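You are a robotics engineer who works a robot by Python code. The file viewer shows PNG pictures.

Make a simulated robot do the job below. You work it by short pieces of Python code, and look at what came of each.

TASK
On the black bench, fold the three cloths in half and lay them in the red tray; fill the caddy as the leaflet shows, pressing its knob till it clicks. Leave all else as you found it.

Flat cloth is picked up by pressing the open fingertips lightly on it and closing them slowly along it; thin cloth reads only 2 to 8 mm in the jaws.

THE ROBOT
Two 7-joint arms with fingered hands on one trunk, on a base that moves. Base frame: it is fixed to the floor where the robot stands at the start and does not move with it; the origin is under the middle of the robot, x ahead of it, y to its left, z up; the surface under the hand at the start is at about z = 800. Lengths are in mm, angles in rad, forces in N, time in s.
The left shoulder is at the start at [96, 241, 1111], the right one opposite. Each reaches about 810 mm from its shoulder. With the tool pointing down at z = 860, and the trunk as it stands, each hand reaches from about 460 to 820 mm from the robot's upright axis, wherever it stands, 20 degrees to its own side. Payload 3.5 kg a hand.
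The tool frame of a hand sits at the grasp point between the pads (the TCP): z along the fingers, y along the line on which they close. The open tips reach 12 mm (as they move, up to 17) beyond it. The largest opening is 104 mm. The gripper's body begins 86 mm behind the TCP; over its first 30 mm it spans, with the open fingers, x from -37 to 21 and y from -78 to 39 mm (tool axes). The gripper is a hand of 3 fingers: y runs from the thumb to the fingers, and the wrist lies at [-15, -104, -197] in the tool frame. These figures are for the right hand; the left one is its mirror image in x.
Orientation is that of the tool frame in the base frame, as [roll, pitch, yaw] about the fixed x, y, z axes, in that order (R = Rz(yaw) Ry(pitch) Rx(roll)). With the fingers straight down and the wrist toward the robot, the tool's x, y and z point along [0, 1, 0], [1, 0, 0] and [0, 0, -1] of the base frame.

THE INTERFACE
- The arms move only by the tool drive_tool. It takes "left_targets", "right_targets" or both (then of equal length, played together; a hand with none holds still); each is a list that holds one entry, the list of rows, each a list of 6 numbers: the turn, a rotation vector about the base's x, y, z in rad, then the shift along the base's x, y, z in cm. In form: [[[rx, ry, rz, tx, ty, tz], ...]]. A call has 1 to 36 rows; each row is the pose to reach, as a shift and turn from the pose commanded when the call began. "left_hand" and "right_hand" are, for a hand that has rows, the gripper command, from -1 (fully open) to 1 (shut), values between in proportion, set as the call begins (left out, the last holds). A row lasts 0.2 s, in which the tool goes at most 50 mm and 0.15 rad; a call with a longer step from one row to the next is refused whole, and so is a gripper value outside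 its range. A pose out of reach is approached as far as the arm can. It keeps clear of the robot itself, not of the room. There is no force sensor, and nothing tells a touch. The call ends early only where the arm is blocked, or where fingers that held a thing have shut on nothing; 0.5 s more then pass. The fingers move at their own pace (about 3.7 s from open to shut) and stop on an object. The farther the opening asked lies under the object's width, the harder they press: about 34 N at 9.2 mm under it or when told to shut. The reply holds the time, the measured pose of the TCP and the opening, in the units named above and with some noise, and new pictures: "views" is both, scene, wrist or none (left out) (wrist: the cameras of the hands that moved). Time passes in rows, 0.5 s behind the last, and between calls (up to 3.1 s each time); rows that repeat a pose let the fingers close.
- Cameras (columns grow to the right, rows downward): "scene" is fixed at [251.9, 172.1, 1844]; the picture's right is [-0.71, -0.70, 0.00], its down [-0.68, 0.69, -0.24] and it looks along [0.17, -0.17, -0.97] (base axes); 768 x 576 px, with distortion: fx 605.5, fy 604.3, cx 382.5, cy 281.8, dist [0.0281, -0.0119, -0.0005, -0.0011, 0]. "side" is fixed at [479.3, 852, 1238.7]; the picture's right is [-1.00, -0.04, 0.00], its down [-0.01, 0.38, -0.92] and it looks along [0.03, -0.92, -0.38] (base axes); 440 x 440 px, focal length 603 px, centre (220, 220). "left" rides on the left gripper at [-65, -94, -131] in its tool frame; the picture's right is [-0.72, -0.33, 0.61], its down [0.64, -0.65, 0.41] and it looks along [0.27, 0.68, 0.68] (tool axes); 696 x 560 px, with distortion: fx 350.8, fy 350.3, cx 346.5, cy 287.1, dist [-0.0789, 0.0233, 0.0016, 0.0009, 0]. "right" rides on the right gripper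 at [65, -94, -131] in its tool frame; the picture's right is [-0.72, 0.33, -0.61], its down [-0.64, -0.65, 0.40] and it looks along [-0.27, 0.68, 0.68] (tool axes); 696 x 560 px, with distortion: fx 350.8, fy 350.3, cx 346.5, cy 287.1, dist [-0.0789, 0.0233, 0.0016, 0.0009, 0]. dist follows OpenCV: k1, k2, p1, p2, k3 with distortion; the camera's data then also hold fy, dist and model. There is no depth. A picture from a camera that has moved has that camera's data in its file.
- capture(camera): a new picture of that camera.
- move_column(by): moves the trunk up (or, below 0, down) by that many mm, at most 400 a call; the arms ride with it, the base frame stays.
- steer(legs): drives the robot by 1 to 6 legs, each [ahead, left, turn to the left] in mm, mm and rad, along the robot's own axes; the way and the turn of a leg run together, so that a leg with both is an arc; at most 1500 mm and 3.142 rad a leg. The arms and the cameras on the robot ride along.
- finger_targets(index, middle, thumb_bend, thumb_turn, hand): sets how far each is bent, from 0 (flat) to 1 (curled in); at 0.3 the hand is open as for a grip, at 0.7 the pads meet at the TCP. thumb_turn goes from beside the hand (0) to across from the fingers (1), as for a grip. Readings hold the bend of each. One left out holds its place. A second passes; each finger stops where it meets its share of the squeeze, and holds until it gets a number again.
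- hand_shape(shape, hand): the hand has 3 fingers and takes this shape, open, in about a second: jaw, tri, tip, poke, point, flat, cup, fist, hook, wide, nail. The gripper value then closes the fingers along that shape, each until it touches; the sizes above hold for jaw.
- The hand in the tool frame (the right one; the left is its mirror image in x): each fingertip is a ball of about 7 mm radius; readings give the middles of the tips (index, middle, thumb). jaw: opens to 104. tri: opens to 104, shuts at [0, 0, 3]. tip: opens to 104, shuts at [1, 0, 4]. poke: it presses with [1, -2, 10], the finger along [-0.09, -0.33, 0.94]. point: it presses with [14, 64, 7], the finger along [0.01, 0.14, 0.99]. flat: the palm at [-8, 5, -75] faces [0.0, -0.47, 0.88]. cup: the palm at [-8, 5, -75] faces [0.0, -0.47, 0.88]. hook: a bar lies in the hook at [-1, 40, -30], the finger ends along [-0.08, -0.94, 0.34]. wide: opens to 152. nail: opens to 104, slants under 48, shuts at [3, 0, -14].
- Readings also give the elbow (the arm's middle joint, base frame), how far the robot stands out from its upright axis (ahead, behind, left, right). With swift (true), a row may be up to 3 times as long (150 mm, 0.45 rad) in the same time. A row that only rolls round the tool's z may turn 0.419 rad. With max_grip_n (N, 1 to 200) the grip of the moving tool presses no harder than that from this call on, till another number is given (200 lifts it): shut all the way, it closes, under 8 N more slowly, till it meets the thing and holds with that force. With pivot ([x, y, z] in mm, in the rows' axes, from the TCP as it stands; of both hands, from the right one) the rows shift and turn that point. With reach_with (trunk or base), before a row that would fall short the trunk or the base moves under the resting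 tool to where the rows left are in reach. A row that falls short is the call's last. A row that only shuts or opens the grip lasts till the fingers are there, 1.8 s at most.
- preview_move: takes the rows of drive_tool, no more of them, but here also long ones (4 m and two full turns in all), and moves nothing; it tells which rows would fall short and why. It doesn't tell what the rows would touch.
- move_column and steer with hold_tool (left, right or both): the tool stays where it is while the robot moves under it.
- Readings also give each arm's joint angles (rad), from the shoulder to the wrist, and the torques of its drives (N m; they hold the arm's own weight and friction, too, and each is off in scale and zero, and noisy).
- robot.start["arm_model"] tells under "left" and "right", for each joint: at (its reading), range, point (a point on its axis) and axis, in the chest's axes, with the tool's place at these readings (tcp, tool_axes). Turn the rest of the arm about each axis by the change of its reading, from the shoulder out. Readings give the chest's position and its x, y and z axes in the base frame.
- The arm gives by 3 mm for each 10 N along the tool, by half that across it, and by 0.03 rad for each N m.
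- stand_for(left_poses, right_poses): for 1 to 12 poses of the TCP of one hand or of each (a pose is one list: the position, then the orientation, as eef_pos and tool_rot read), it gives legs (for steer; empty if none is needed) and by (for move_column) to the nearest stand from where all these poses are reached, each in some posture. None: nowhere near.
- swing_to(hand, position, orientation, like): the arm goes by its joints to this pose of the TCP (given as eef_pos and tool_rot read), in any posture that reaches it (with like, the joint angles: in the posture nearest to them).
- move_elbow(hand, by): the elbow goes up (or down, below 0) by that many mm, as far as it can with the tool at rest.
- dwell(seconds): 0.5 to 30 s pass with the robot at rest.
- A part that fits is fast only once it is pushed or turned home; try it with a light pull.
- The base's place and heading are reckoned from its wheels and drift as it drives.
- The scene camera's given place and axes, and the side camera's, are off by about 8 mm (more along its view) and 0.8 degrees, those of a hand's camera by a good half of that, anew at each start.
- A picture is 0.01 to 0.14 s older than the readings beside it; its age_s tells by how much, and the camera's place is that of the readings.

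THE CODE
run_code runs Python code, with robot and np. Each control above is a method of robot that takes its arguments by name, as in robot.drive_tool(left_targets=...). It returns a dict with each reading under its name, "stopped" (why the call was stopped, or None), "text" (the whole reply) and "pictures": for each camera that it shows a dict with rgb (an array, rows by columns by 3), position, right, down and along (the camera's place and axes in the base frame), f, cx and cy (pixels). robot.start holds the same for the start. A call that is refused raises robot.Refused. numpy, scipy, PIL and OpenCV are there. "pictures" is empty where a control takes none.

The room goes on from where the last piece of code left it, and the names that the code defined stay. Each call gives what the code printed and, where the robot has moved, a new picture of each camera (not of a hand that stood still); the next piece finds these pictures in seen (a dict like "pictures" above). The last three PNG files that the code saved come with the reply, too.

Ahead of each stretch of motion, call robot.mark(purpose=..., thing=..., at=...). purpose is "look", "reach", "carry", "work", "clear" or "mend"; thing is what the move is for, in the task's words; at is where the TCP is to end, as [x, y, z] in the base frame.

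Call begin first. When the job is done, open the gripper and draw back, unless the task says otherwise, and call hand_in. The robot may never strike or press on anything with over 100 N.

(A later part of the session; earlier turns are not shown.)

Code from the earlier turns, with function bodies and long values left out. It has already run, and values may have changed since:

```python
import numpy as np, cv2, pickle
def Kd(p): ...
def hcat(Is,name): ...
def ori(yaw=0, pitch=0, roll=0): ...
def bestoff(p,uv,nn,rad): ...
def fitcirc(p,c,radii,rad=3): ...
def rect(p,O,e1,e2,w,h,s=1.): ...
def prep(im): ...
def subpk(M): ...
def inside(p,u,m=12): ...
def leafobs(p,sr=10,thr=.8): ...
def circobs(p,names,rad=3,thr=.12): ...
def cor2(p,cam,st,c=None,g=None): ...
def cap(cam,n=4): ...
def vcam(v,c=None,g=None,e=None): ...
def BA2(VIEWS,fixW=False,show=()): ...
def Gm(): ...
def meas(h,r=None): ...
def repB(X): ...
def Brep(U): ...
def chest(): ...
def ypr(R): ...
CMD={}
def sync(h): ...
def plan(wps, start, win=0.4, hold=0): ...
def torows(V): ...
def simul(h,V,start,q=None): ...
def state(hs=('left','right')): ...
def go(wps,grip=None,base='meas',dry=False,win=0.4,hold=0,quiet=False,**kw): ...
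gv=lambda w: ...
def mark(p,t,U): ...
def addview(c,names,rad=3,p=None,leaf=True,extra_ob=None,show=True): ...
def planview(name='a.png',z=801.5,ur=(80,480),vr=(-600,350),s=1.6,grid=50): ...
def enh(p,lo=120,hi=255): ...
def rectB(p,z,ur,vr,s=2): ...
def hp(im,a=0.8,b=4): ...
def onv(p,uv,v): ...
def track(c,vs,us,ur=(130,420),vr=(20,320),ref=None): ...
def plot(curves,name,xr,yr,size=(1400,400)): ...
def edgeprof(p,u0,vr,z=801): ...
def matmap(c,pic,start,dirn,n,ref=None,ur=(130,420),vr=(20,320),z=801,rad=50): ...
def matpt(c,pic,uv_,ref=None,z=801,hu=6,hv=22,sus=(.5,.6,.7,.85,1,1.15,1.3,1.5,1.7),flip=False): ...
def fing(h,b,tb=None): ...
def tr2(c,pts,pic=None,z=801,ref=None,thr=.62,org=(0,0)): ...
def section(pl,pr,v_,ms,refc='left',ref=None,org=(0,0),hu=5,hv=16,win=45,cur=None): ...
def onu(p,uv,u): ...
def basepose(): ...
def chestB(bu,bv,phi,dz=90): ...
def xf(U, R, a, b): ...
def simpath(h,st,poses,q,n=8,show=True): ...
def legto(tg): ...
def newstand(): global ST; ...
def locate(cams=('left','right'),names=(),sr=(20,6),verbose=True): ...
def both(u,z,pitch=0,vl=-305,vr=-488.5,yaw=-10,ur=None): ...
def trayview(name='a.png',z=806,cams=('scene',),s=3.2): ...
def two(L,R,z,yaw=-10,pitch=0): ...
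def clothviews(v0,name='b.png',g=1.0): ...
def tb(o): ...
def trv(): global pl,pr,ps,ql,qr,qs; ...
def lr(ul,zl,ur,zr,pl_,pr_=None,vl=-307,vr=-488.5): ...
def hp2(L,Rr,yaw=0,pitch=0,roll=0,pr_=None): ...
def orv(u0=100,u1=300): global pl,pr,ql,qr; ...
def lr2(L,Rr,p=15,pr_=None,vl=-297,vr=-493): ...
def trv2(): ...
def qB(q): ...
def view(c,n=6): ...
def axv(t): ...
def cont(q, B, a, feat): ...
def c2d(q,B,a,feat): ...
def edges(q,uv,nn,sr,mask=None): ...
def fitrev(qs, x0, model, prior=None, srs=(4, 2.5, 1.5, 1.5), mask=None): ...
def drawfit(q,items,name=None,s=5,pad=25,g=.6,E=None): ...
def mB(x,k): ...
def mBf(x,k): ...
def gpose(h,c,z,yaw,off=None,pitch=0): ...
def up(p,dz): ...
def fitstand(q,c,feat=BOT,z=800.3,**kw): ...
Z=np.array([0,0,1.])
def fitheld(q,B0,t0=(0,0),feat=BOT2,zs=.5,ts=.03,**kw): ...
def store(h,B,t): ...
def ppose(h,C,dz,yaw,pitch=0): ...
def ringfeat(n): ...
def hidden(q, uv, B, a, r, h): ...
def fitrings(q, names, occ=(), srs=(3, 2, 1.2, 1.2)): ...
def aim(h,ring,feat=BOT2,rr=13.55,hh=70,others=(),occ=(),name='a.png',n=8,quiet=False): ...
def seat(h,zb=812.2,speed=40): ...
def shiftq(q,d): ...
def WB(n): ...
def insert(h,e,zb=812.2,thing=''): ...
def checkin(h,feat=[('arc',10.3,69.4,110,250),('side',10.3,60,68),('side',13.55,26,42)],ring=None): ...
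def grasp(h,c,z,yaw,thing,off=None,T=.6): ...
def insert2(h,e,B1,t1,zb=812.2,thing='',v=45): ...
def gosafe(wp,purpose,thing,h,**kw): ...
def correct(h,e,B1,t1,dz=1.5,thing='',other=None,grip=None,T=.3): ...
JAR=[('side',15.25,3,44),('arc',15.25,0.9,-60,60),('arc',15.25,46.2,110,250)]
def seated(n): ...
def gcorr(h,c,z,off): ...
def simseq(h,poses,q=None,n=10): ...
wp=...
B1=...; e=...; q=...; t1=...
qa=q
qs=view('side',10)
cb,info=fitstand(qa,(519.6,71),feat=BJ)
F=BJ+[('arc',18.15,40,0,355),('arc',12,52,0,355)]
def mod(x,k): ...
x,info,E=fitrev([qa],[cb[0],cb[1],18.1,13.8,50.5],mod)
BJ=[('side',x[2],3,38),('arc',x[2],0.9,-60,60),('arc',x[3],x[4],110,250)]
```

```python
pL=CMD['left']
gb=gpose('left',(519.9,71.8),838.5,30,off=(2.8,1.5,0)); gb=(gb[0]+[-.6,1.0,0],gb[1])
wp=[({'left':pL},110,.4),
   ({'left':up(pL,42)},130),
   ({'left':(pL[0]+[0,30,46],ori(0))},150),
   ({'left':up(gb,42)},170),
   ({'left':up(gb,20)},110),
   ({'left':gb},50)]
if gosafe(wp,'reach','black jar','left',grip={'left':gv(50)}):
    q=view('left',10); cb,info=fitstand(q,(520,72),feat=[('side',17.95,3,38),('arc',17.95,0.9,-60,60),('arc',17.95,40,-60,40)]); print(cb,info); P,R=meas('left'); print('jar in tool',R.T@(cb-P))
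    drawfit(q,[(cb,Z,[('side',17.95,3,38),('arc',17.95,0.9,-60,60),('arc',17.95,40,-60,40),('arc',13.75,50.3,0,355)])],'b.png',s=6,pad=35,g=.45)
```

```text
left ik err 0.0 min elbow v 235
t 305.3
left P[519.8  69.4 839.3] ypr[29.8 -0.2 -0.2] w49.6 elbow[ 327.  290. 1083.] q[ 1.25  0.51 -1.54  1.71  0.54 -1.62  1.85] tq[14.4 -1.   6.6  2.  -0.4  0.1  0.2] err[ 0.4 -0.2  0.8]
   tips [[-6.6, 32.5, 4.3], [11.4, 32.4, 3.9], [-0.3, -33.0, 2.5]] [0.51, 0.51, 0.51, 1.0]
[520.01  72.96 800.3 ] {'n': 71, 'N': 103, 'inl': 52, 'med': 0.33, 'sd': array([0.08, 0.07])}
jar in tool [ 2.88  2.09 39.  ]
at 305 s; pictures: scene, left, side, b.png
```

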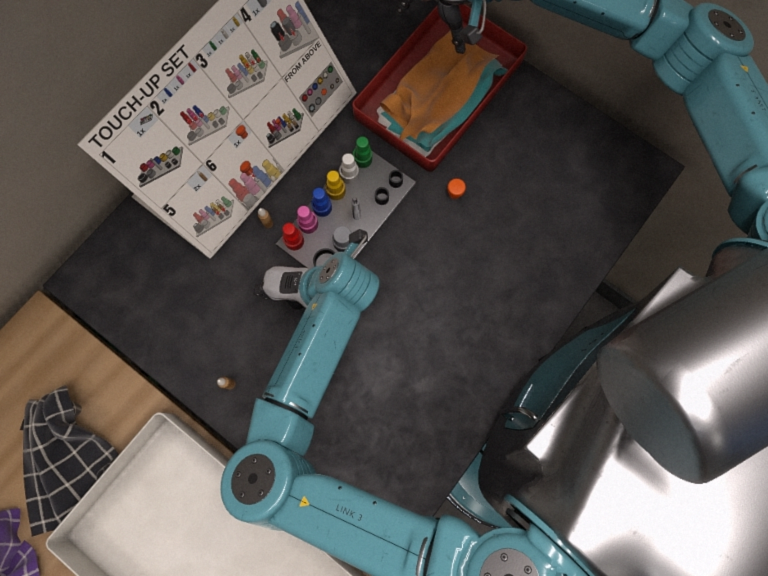

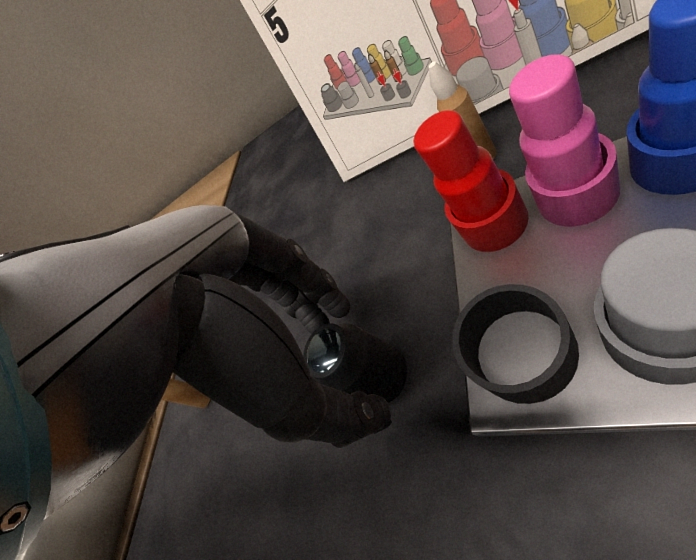

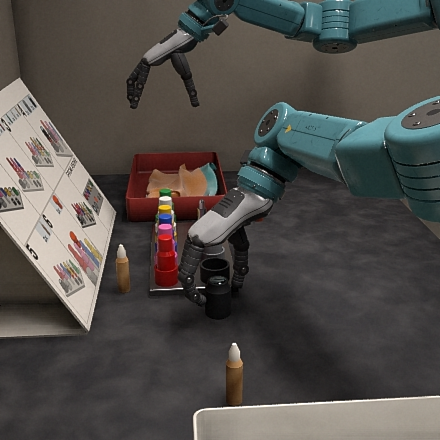

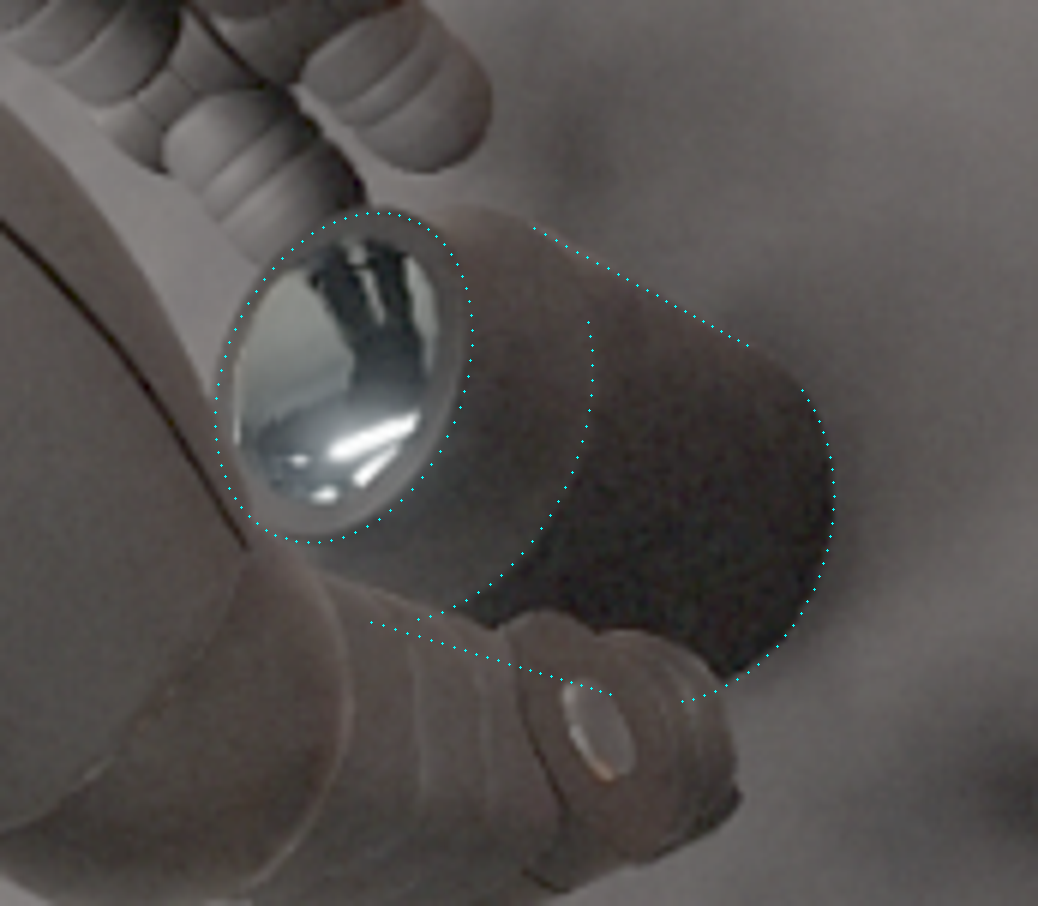

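```python
q0=view('left',30)
base=[('side',17.95,3,38),('arc',17.95,0.9,-60,60)]
x,info,E=fitrev([q0],[cb[0],cb[1],11.2,50.5,40,50.5],lambda x,k:(np.array([x[0],x[1],800.3]),Z,base+[('arc',x[2],x[3],0,355),('arc',17.95,x[4],-50,40),('arc',13.75,x[5],-80,80)])); print(x,info)
cb=np.array([x[0],x[1],800.3])
BJ=base+[('arc',x[2],x[3],0,355),('arc',17.95,x[4],-50,40),('arc',13.75,x[5],-80,80)]
drawfit(q0,[(cb,Z,BJ)],'a.png',s=6,pad=25,g=.45)
mark('reach','black jar',CMD['left'][0])
go([({'left':gcorr('left',cb,838.5,(2.9,1.8,0))},15,.7)],grip={'left':1},base='cmd',win=.2)
q=view('left',30); Bj,tj,ij=fitheld(q,cb,feat=BJ,zs=.02); print(Bj,np.degrees(tj),ij); store('left',Bj,tj)
drawfit(q,[(Bj,axv(tj),BJ)],'b.png',s=6,pad=25,g=.45)
```

```text
[520.12  73.04  11.04  51.06  39.79  51.15] {'n': 147, 'N': 188, 'inl': 111, 'med': 0.28, 'sd': array([0.06, 0.08, 0.05, 0.11, 0.26, 0.12])}
t 307.5
left P[519.8  69.3 838.5] ypr[29.8 -0.2 -0.2] w26.8 elbow[ 327.  290. 1083.] q[ 1.25  0.51 -1.54  1.71  0.54 -1.62  1.85] tq[13.7 -0.5  6.8  2.3 -0.5  0.   0.1] err[ 0.  -0.5  0.8]
   tips [[-5.8, 18.4, 4.2], [11.4, 20.7, 3.9], [-0.4, -24.0, 3.2]] [0.6, 0.59, 0.58, 1.0]
[519.04  72.79 800.3 ] [0.28 0.51] {'n': 128, 'N': 188, 'inl': 95, 'med': 0.26, 'sd': array([0.09, 0.1 , 0.02, 0.  , 0.  ])}
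left base in tool [ 3.3  1.2 38.2] axis [0.5 0.3] grip pt [3.6 1.4 0. ]
at 308 s; pictures: scene, left, side, a.png, b.png
```

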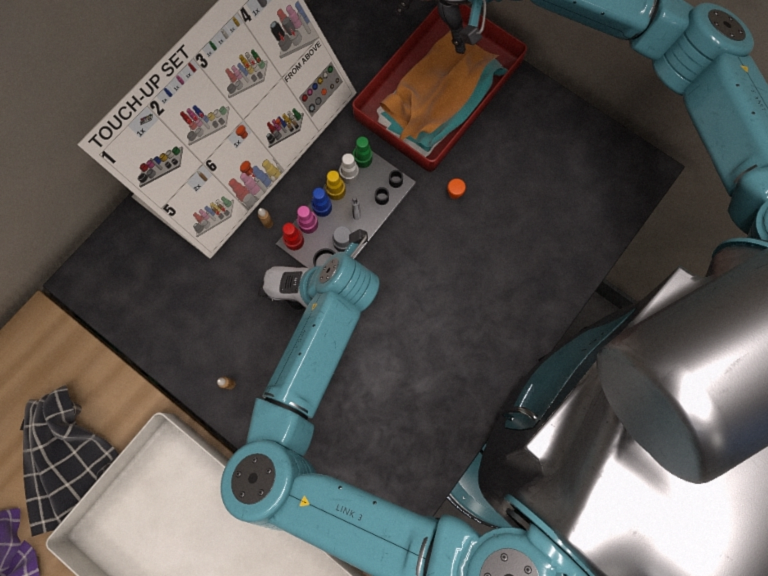

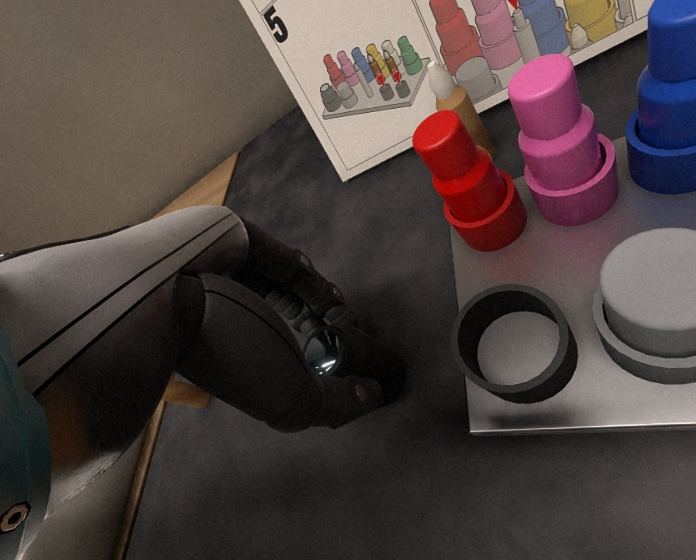

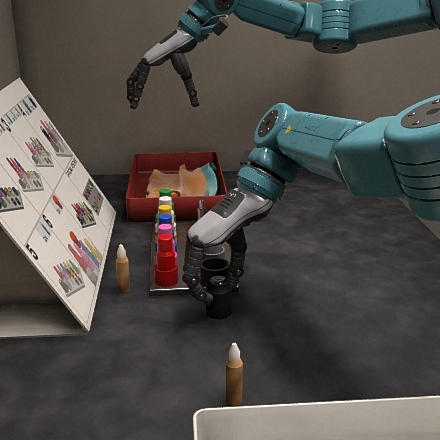

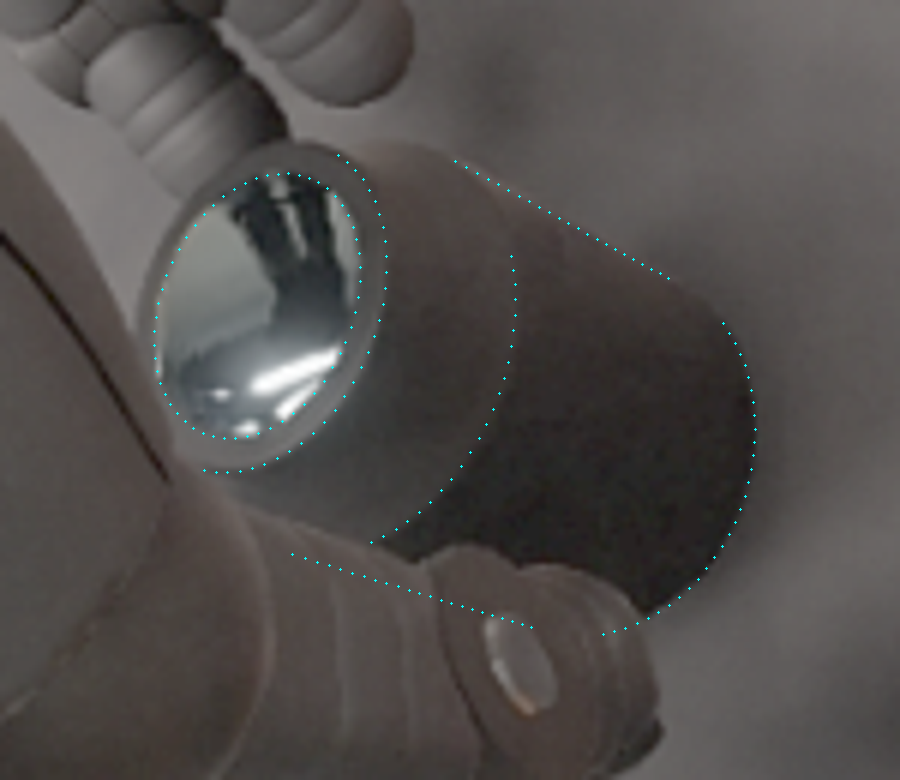

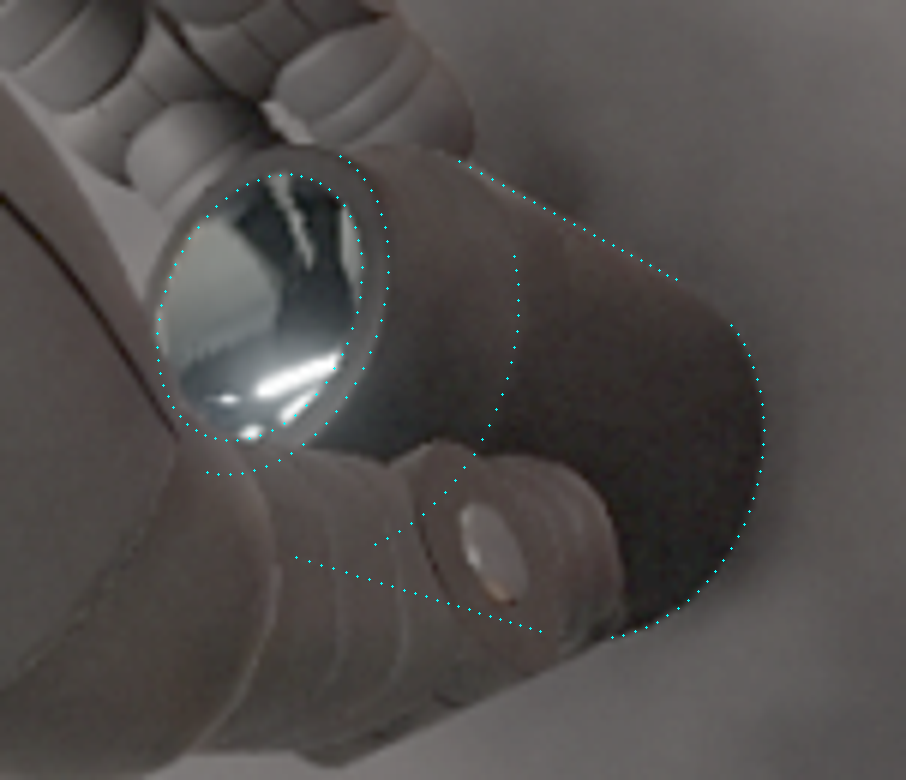

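```python
pL=CMD['left']; pr=ppose('left',WB('r_black')+[-.8,.3,0],3,30)
wp=[({'left':up(pL,42)},120),
    ({'left':(pL[0]+[0,-25,54],pL[1])},150),
    ({'left':(pr[0]+[0,6,13],pr[1])},150),
    ({'left':up(pr,7)},60),
    ({'left':pr},40)]
if gosafe(wp,'carry','black jar','left'):
    e,B1,t1,q=aim('left','r_black',feat=BJ,rr=17.95,hh=50,n=30,name=None,others=['r_p1'])
    drawfit(q,[(B1,axv(t1),BJ),(B1+e,Z,ringfeat('r_black'))],'a.png',s=6,pad=25,g=.45)
```

```text
left ik err 0.0 min elbow v 216
t 309.5
left P[519.4 -13.3 878. ] ypr[29.7  0.2 -0.2] w26.7 elbow[ 347.  216. 1092.] q[ 1.31  0.26 -1.5   1.59  0.58 -1.76  1.86] tq[14.3 -1.   6.8  2.4 -0.6  0.1  0.2] err[ 0.4 -1.   0.7]
   tips [[-5.8, 18.4, 4.2], [11.4, 20.7, 3.9], [-0.4, -24.0, 3.2]] [0.6, 0.59, 0.58, 1.0]
numpy/_core/fromnumeric.py:3860: RuntimeWarning: Mean of empty slice.
  return _methods._mean(a, axis=axis, dtype=dtype,
numpy/_core/_methods.py:144: RuntimeWarning: invalid value encountered in scalar divide
  ret = ret.dtype.type(ret / rcount)
left base [518.78 -10.03 839.81] tilt [-0.1  0.6] (pred diff [-0.12 -0.42 -0.  ]) inl 95/188 med 0.16 | ring shift [-0.39  0.8 ] inl 55/67 med 0.17 | others [0. 0.] inl 0/0 
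  -> move [ 0.13  2.13 -3.71]
at 310 s; pictures: scene, left, side, a.png
```

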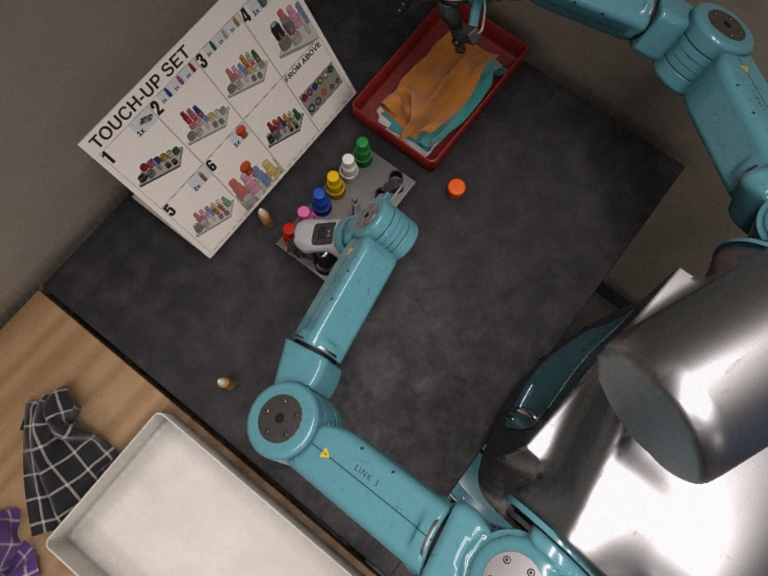

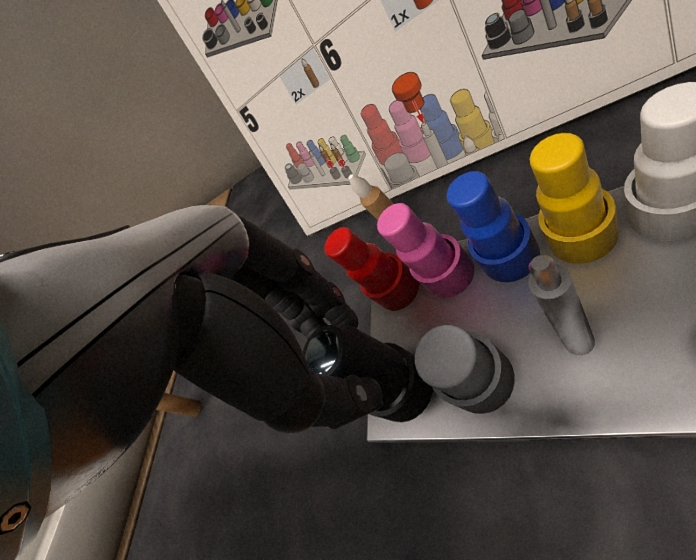

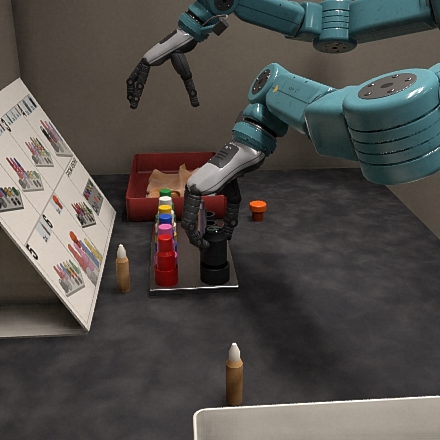

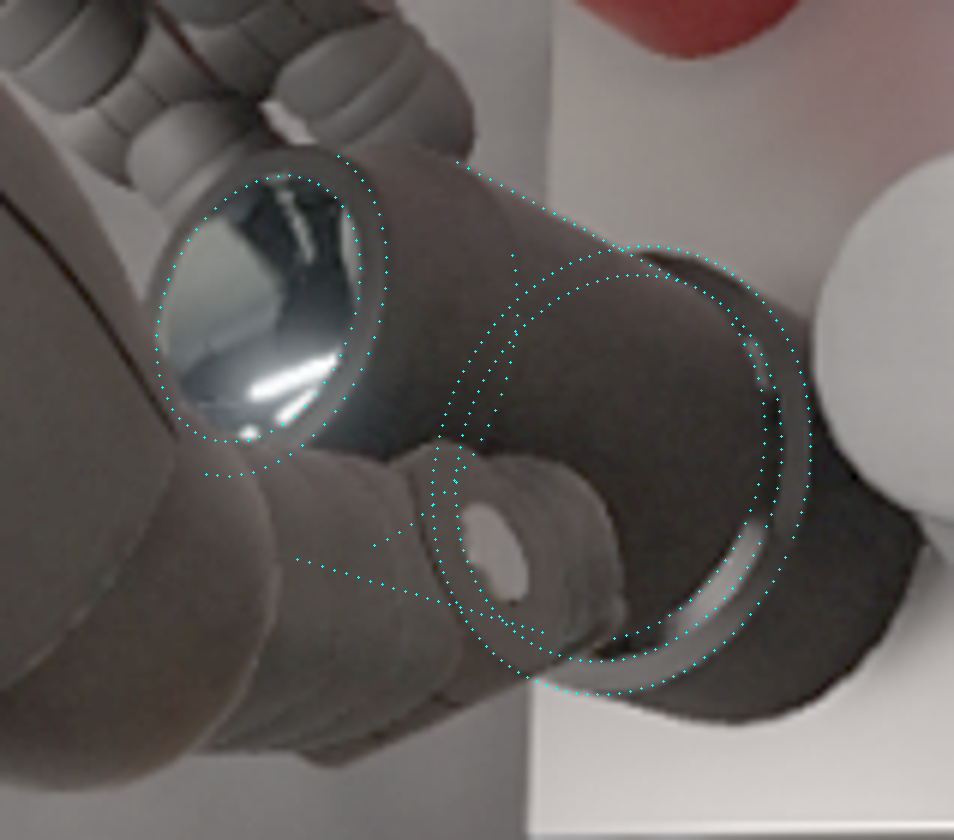

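```python
correct('left',e,B1,t1*.7,1.3,'black jar')
e,B1,t1,q=aim('left','r_black',feat=BJ,rr=17.95,hh=50,n=30,name=None)
drawfit(q,[(B1,axv(t1),BJ),(B1+e,Z,ringfeat('r_black'))],'b.png',s=6,pad=25,g=.45)
if np.hypot(*e[:2])<.9 and np.degrees(np.hypot(*t1))<1.5:
    insert2('left',e,B1,t1*.7,thing='black jar'); checkin('left',feat=BJ[2:],ring='r_black')
```

```text
left base in tool [ 3.   0.9 38.2] axis [0.6 0.4] grip pt [3.4 1.1 0. ]
t 310.4
left P[519.5 -11.4 875.2] ypr[29.7  0.1 -0.7] w26.7 elbow[ 347.  216. 1091.] q[ 1.31  0.26 -1.5   1.58  0.58 -1.76  1.86] tq[14.7 -2.4  7.   2.  -0.6  0.   0.2] err[ 0.3 -1.   0.4]
   tips [[-5.8, 18.4, 4.2], [11.4, 20.7, 3.9], [-0.4, -24.0, 3.2]] [0.6, 0.59, 0.58, 1.0]
left base [518.84  -7.74 837.04] tilt [0.1 0.3] (pred diff [ 0.19  0.17 -0.  ]) inl 96/188 med 0.20 | ring shift [-0.38  1.09] inl 52/63 med 0.23 
  -> move [ 0.08  0.13 -0.94]
left base in tool [ 3.   1.2 38.2] axis [0.8 0.3] grip pt [3.6 1.3 0. ]
t 311.8
left P[519.7 -11.5 850.5] ypr[29.7  0.6 -0.8] w26.6 elbow[ 345.  214. 1083.] q[ 1.28  0.25 -1.54  1.54  0.56 -1.71  1.88] tq[14.9 -1.   6.9  2.2 -0.6 -0.1  0.2] err[ 0.4 -1.1  0.5]
   tips [[-5.8, 18.4, 4.2], [11.4, 20.7, 3.9], [-0.4, -24.0, 3.2]] [0.6, 0.59, 0.58, 1.0]
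pred [519.3  -7.6 812.4] fit [520.1  -8.3 812.4] [-1.   0.3] {'n': 76, 'N': 111, 'inl': 56, 'med': 0.24, 'sd': array([0.51, 0.37, 0.02, 0.01, 0.01])}
at 312 s; pictures: scene, left, side, b.png, a.png
```

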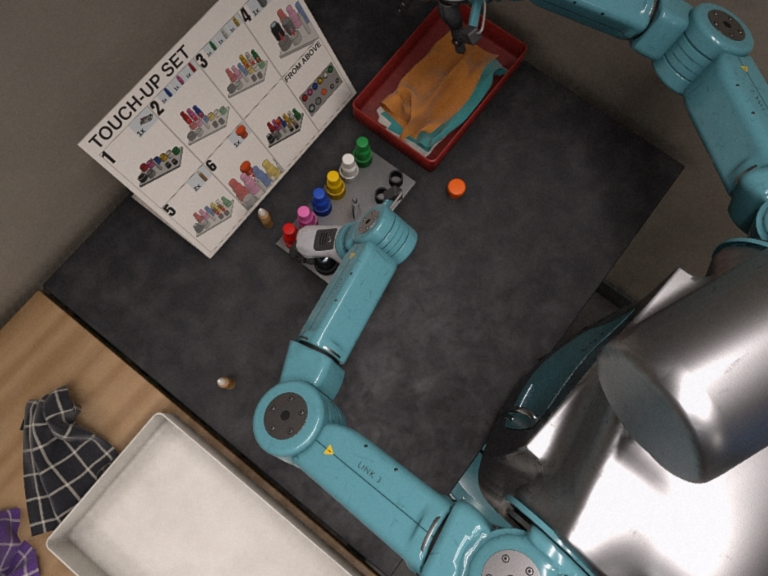

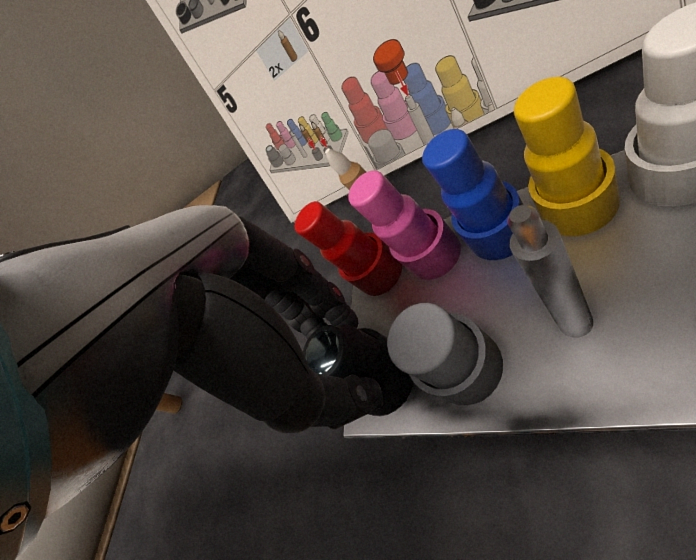

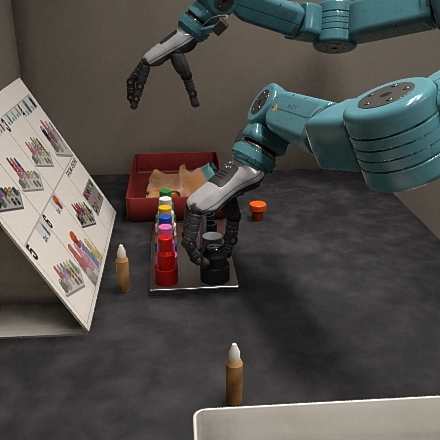

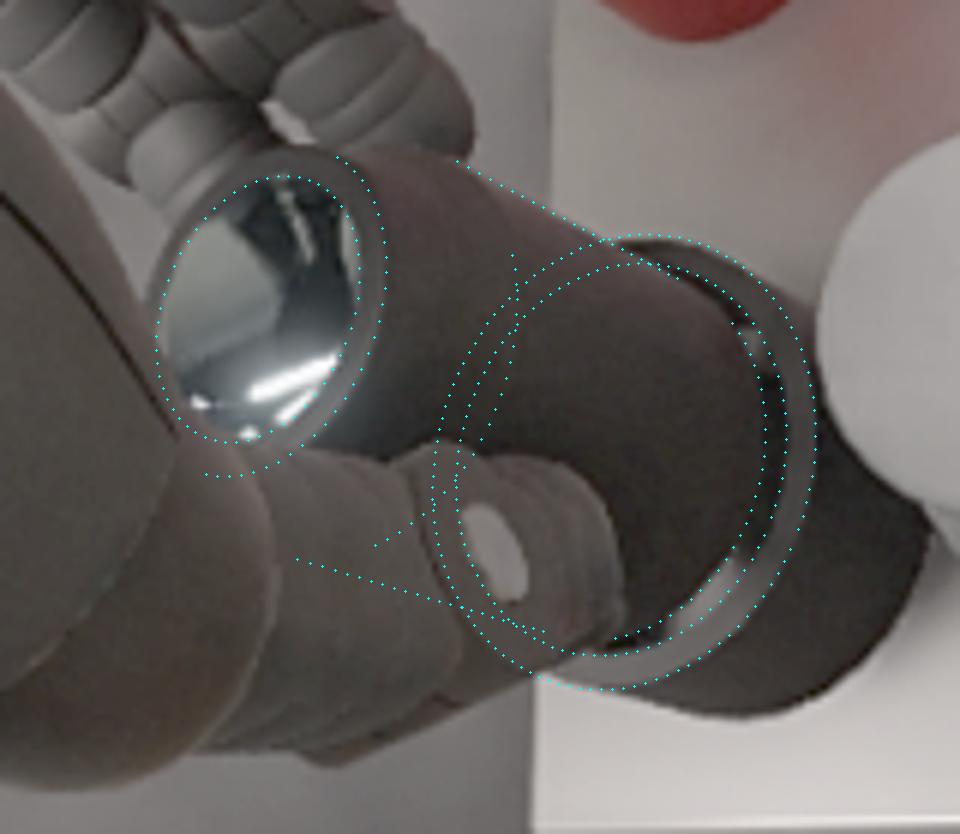

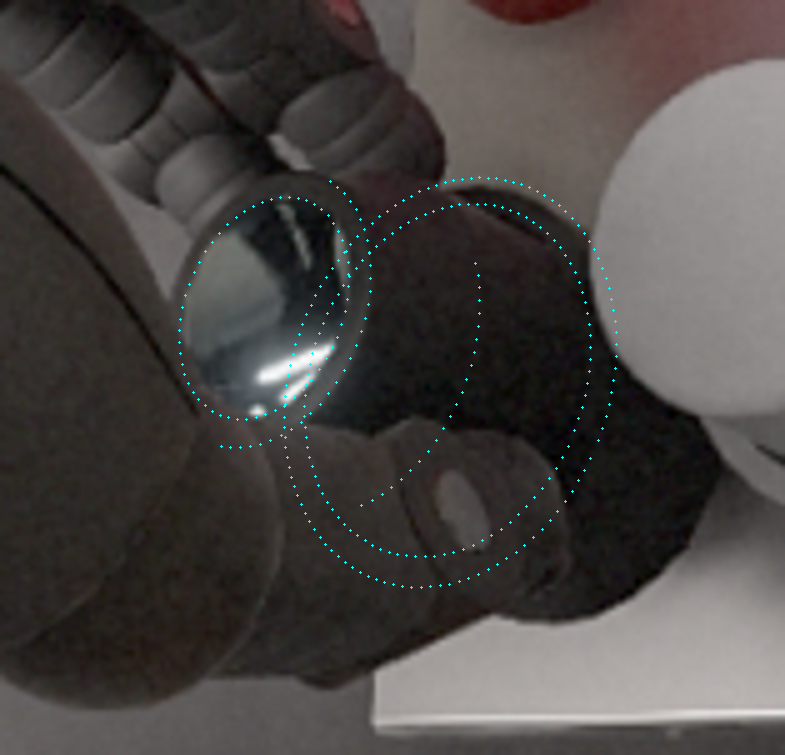

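```python
qs=view('side',20); ql=view('left',10); qc=view('scene',10)
PEN=[('side',8.5,3,52),('arc',8.5,.5,-60,60)]
out=[]
for c in [(653.3,-3.6),(515.3,256.1)]:
    x,info,E=fitrev([qs],[c[0],c[1],8.5],lambda x,k:(np.array([x[0],x[1],800.3]),Z,[('side',x[2],3,50),('arc',x[2],.5,-60,60)])); print(x,info)
    B=np.array([x[0],x[1],800.3])
    out.append(drawfit(qs,[(B,Z,[('side',x[2],3,50),('arc',x[2],.5,-60,60),('arc',x[2],54,0,355),('arc',5,60,0,355),('arc',1,74,0,355)])],None,s=12,pad=8))
out.append(drawfit(ql,[(np.array([653.3,-3.6,800.3]),Z,[('side',8.5,3,50),('arc',8.5,54,0,355),('arc',5,60,0,355),('arc',1,74,0,355)])],None,s=8,pad=8))
hcat(out,'a.png')
```

```text
[653.37  -3.1    8.59] {'n': 76, 'N': 76, 'inl': 46, 'med': 0.35, 'sd': array([0.33, 2.53, 0.19])}
[515.27 257.55   8.59] {'n': 72, 'N': 76, 'inl': 42, 'med': 0.23, 'sd': array([0.13, 0.92, 0.1 ])}
at 312 s; pictures: a.png
```

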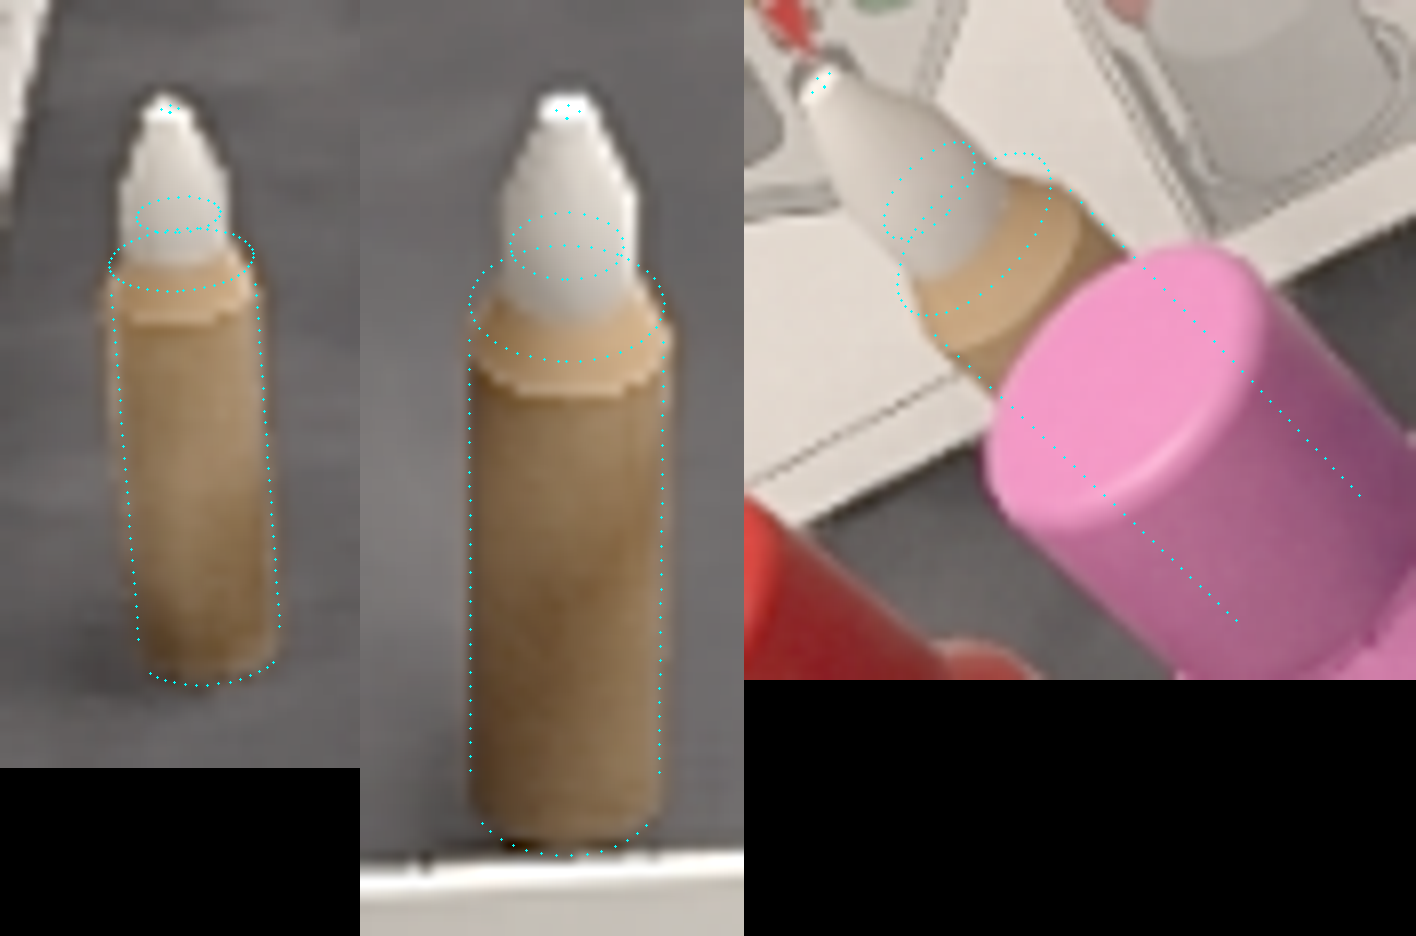

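```python
pL=CMD['left']
gp=gpose('left',(653.3,-3.6),847,-20,off=(2.2,1.5,0)); gp=(gp[0]+[-.6,.6,0],gp[1])
wp=[({'left':pL},110,.45),
   ({'left':up(pL,45)},130),
   ({'left':(pL[0]+[25,3,62],ori(20))},150),
   ({'left':(gp[0]+[-5,0,62],gp[1])},170),
   ({'left':up(gp,40)},110),
   ({'left':up(gp,16)},90),
   ({'left':gp},50)]
PEN=[('side',8.85,3,47),('arc',8.85,.6,-60,60),('arc',8.85,50,-60,40),('side',6.2,56,60),('arc',2.3,74,90,270)]
if gosafe(wp,'reach','first pen','left',grip={'left':gv(38)}):
    q=view('left',12); cp,info=fitstand(q,(653.3,-3.6),feat=PEN[:2]); print(cp,info); P,R=meas('left'); print('pen in tool',R.T@(cp-P))
    drawfit(q,[(cp,Z,PEN)],'b.png',s=7,pad=30)
```

```text
left ik err 0.0 min elbow v 213
t 316.7
left P[651.1  -4.9 847.3] ypr[-19.9  -0.1  -0.1] w35.9 elbow[ 352.  224. 1105.] q[ 1.36  0.29 -1.49  1.01  0.92 -0.83  0.65] tq[17.  -1.5  6.4  1.5 -0.2  0.6  0.2] err[ 0.6 -0.4  0.3]
   tips [[-6.1, 25.8, 5.0], [11.1, 25.9, 3.7], [0.2, -26.9, 3.4]] [0.55, 0.55, 0.56, 1.0]
[654.02  -3.88 800.3 ] {'n': 73, 'N': 73, 'inl': 50, 'med': 0.29, 'sd': array([0.09, 0.05])}
pen in tool [ 1.89  2.46 47.  ]
at 317 s; pictures: scene, left, side, b.png
```

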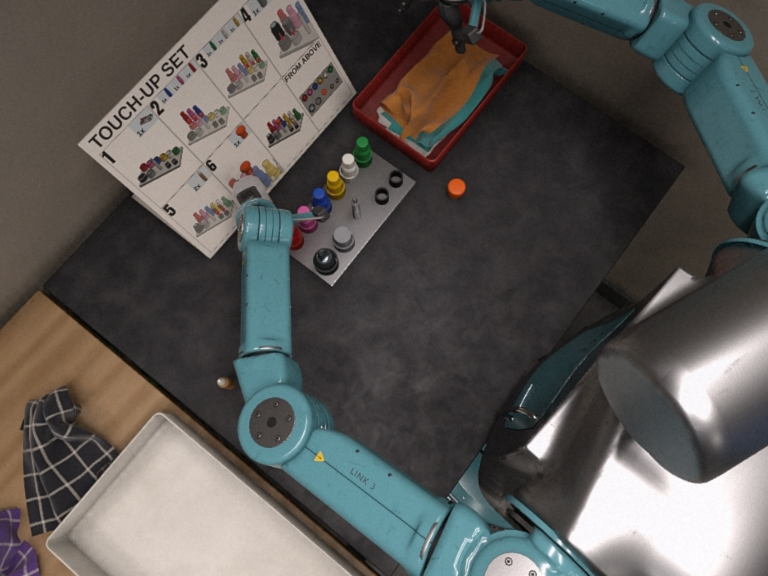

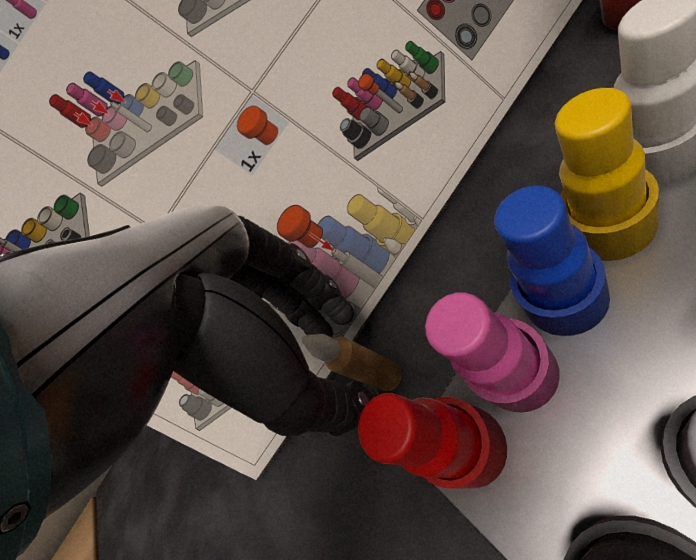

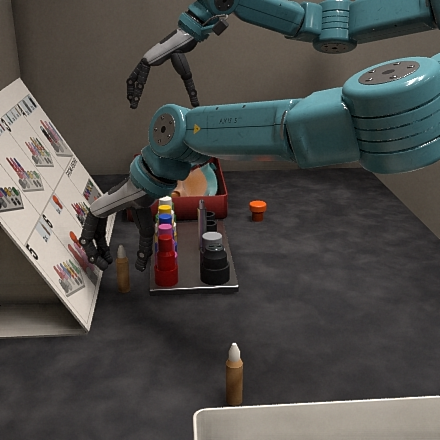

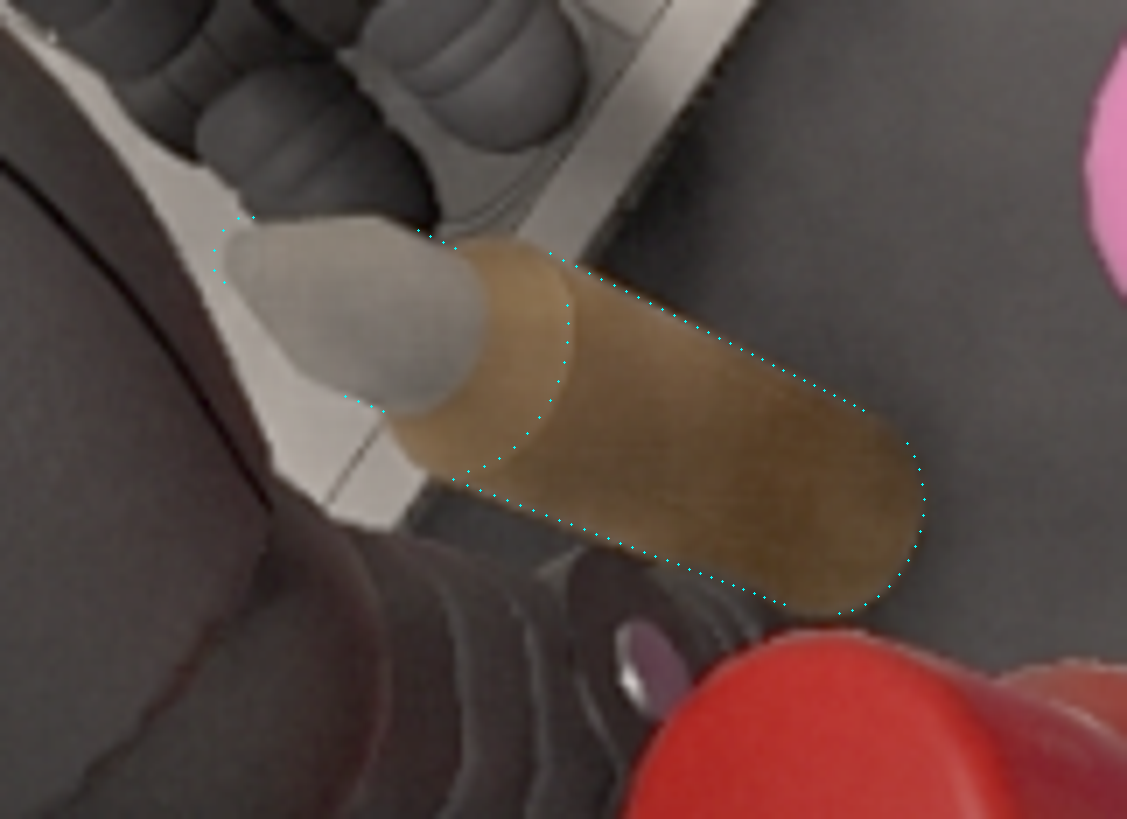

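```python
def penf(x): return [('side',x[2],3,47),('arc',x[2],.6,-60,60),('arc',x[2],x[3],-60,40),('side',x[4],56,61),('arc',x[4],x[5],-60,60),('arc',2.3,x[6],120,240)]
x,info,E=fitrev([q],[cp[0],cp[1],8.85,49.7,6.3,54,73.3],lambda x,k:(np.array([x[0],x[1],800.3]),Z,penf(x))); print(x,info)
PEN=penf(x); cp=np.array([x[0],x[1],800.3])
drawfit(q,[(cp,Z,PEN)],'a.png',s=6,pad=20)
mark('reach','first pen',CMD['left'][0])
go([({'left':gcorr('left',cp,847,(2.3,2.3,0))},15,.9)],grip={'left':1},base='cmd',win=.2)
q=view('left',12); Bj,tj,ij=fitheld(q,cp,feat=PEN,zs=.02); print(Bj,np.degrees(tj),ij); store('left',Bj,tj)
drawfit(q,[(Bj,axv(tj),PEN)],'b.png',s=6,pad=30)
```

```text
[654.01  -3.78   8.94  49.45   6.01  55.59  73.04] {'n': 107, 'N': 108, 'inl': 99, 'med': 0.2, 'sd': array([0.05, 0.03, 0.  , 0.02, 0.05, 0.01, 0.02])}
t 319.3
left P[651.1  -5.  847.4] ypr[-19.9  -0.1  -0.1] w9.9 elbow[ 352.  224. 1105.] q[ 1.36  0.29 -1.49  1.01  0.92 -0.83  0.65] tq[17.4 -1.2  6.4  1.4 -0.1  0.5  0.1] err[ 0.5 -0.2  0.7]
   tips [[-5.6, 7.3, 4.3], [11.4, 10.7, 4.4], [0.2, -14.7, 2.9]] [0.7, 0.67, 0.64, 1.0]
[654.93  -1.77 800.3 ] [-1.42 -1.43] {'n': 65, 'N': 108, 'inl': 37, 'med': 0.38, 'sd': array([0.09, 0.1 , 0.02, 0.  , 0.  ])}
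left base in tool [ 4.3  2.6 47.1] axis [-1.7 -0.9] grip pt [2.9 1.8 0. ]
at 319 s; pictures: scene, left, side, a.png, b.png
```

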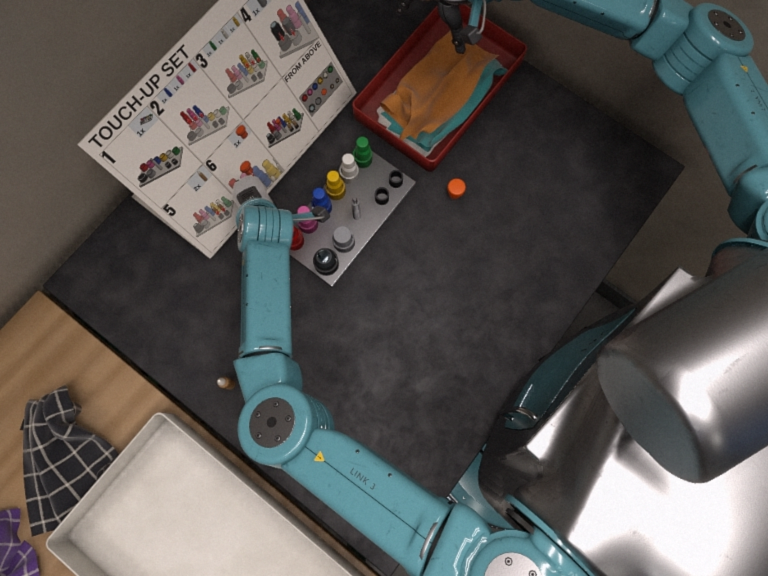

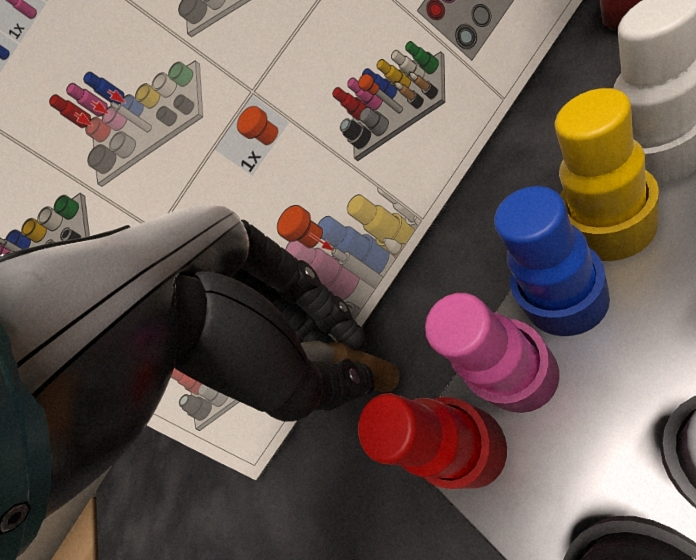

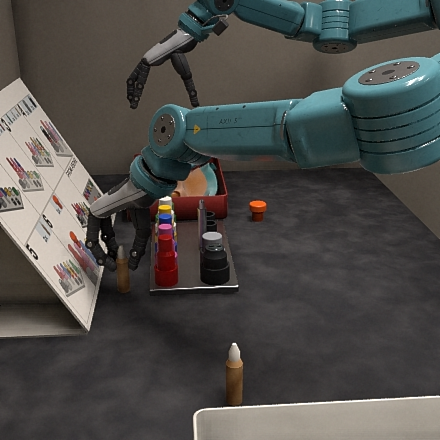

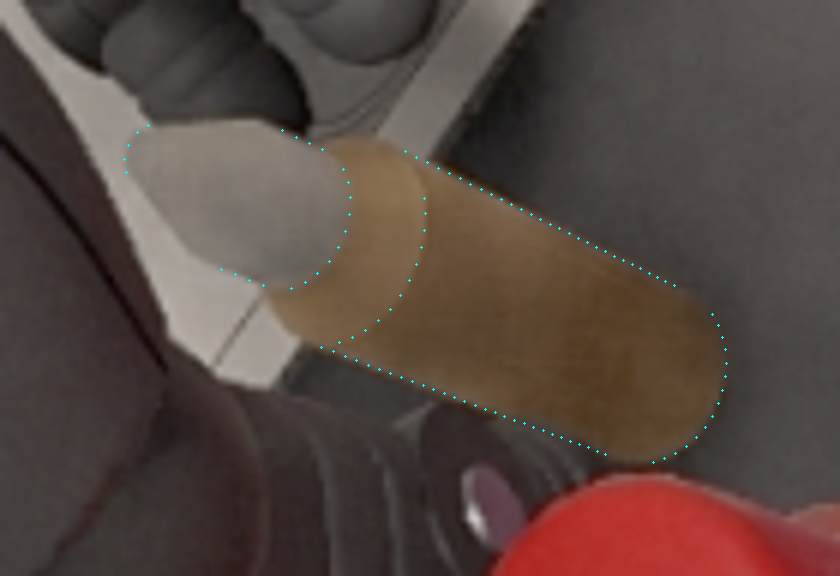

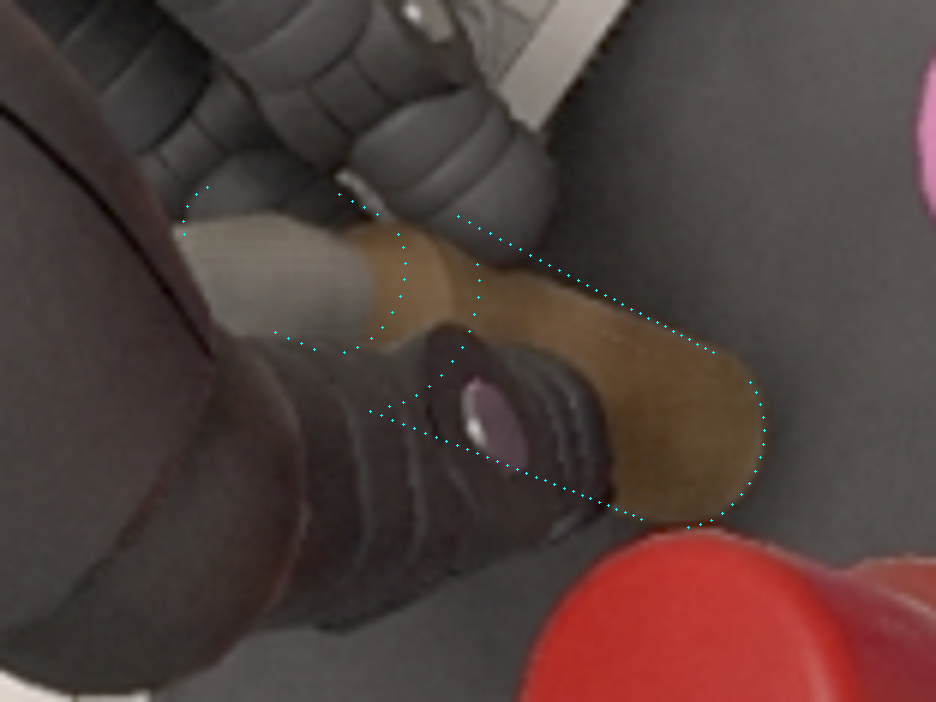

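```python
def msfit(q,h,B,feat,zs=.02,grid=(-2,0,2,4,6),gy=(-2,0,2),tl=(-4,0,4),**kw):
    P,R=meas(h); res=[]
    for dx in grid:
      for dy in gy:
        for tx in tl:
            B0=B+R@[dx,dy,0]*[1,1,0]; t0=(R@[np.radians(tx),0,0])[:2]
            try: b,t,i=fitheld(q,B0,t0,feat=feat,zs=zs,ts=.15,srs=(3,2,1.2,1.2),**kw)
            except Exception as ex: continue
            res.append((i['inl'],b,t,i))
    res.sort(key=lambda r:-r[0])
    for r in res[:4]: print(r[0],np.round(r[1],2),np.round(np.degrees(r[2]),1),r[3]['med'])
    return res[0][1:]
Bj,tj,ij=msfit(q,'left',cp,PEN,grid=(0,2,4),gy=(-1,1),tl=(0,3,6)); store('left',Bj,tj)
drawfit(q,[(Bj,axv(tj),PEN)],'b.png',s=6,pad=30)
qs=view('side',15); drawfit(qs,[(Bj,axv(tj),PEN)],'a.png',s=10,pad=22,g=.5)
```

```text
55 [654.94  -2.44 800.3 ] [-0.6  2.6] 0.14
55 [654.94  -2.44 800.3 ] [-0.6  2.6] 0.15
53 [654.95  -2.45 800.3 ] [-0.6  2.7] 0.15
53 [654.95  -2.45 800.3 ] [-0.6  2.7] 0.15
left base in tool [ 3.7  2.8 47.1] axis [ 2.4 -1.5] grip pt [5.6 1.6 0.1]
at 319 s; pictures: b.png, a.png
```

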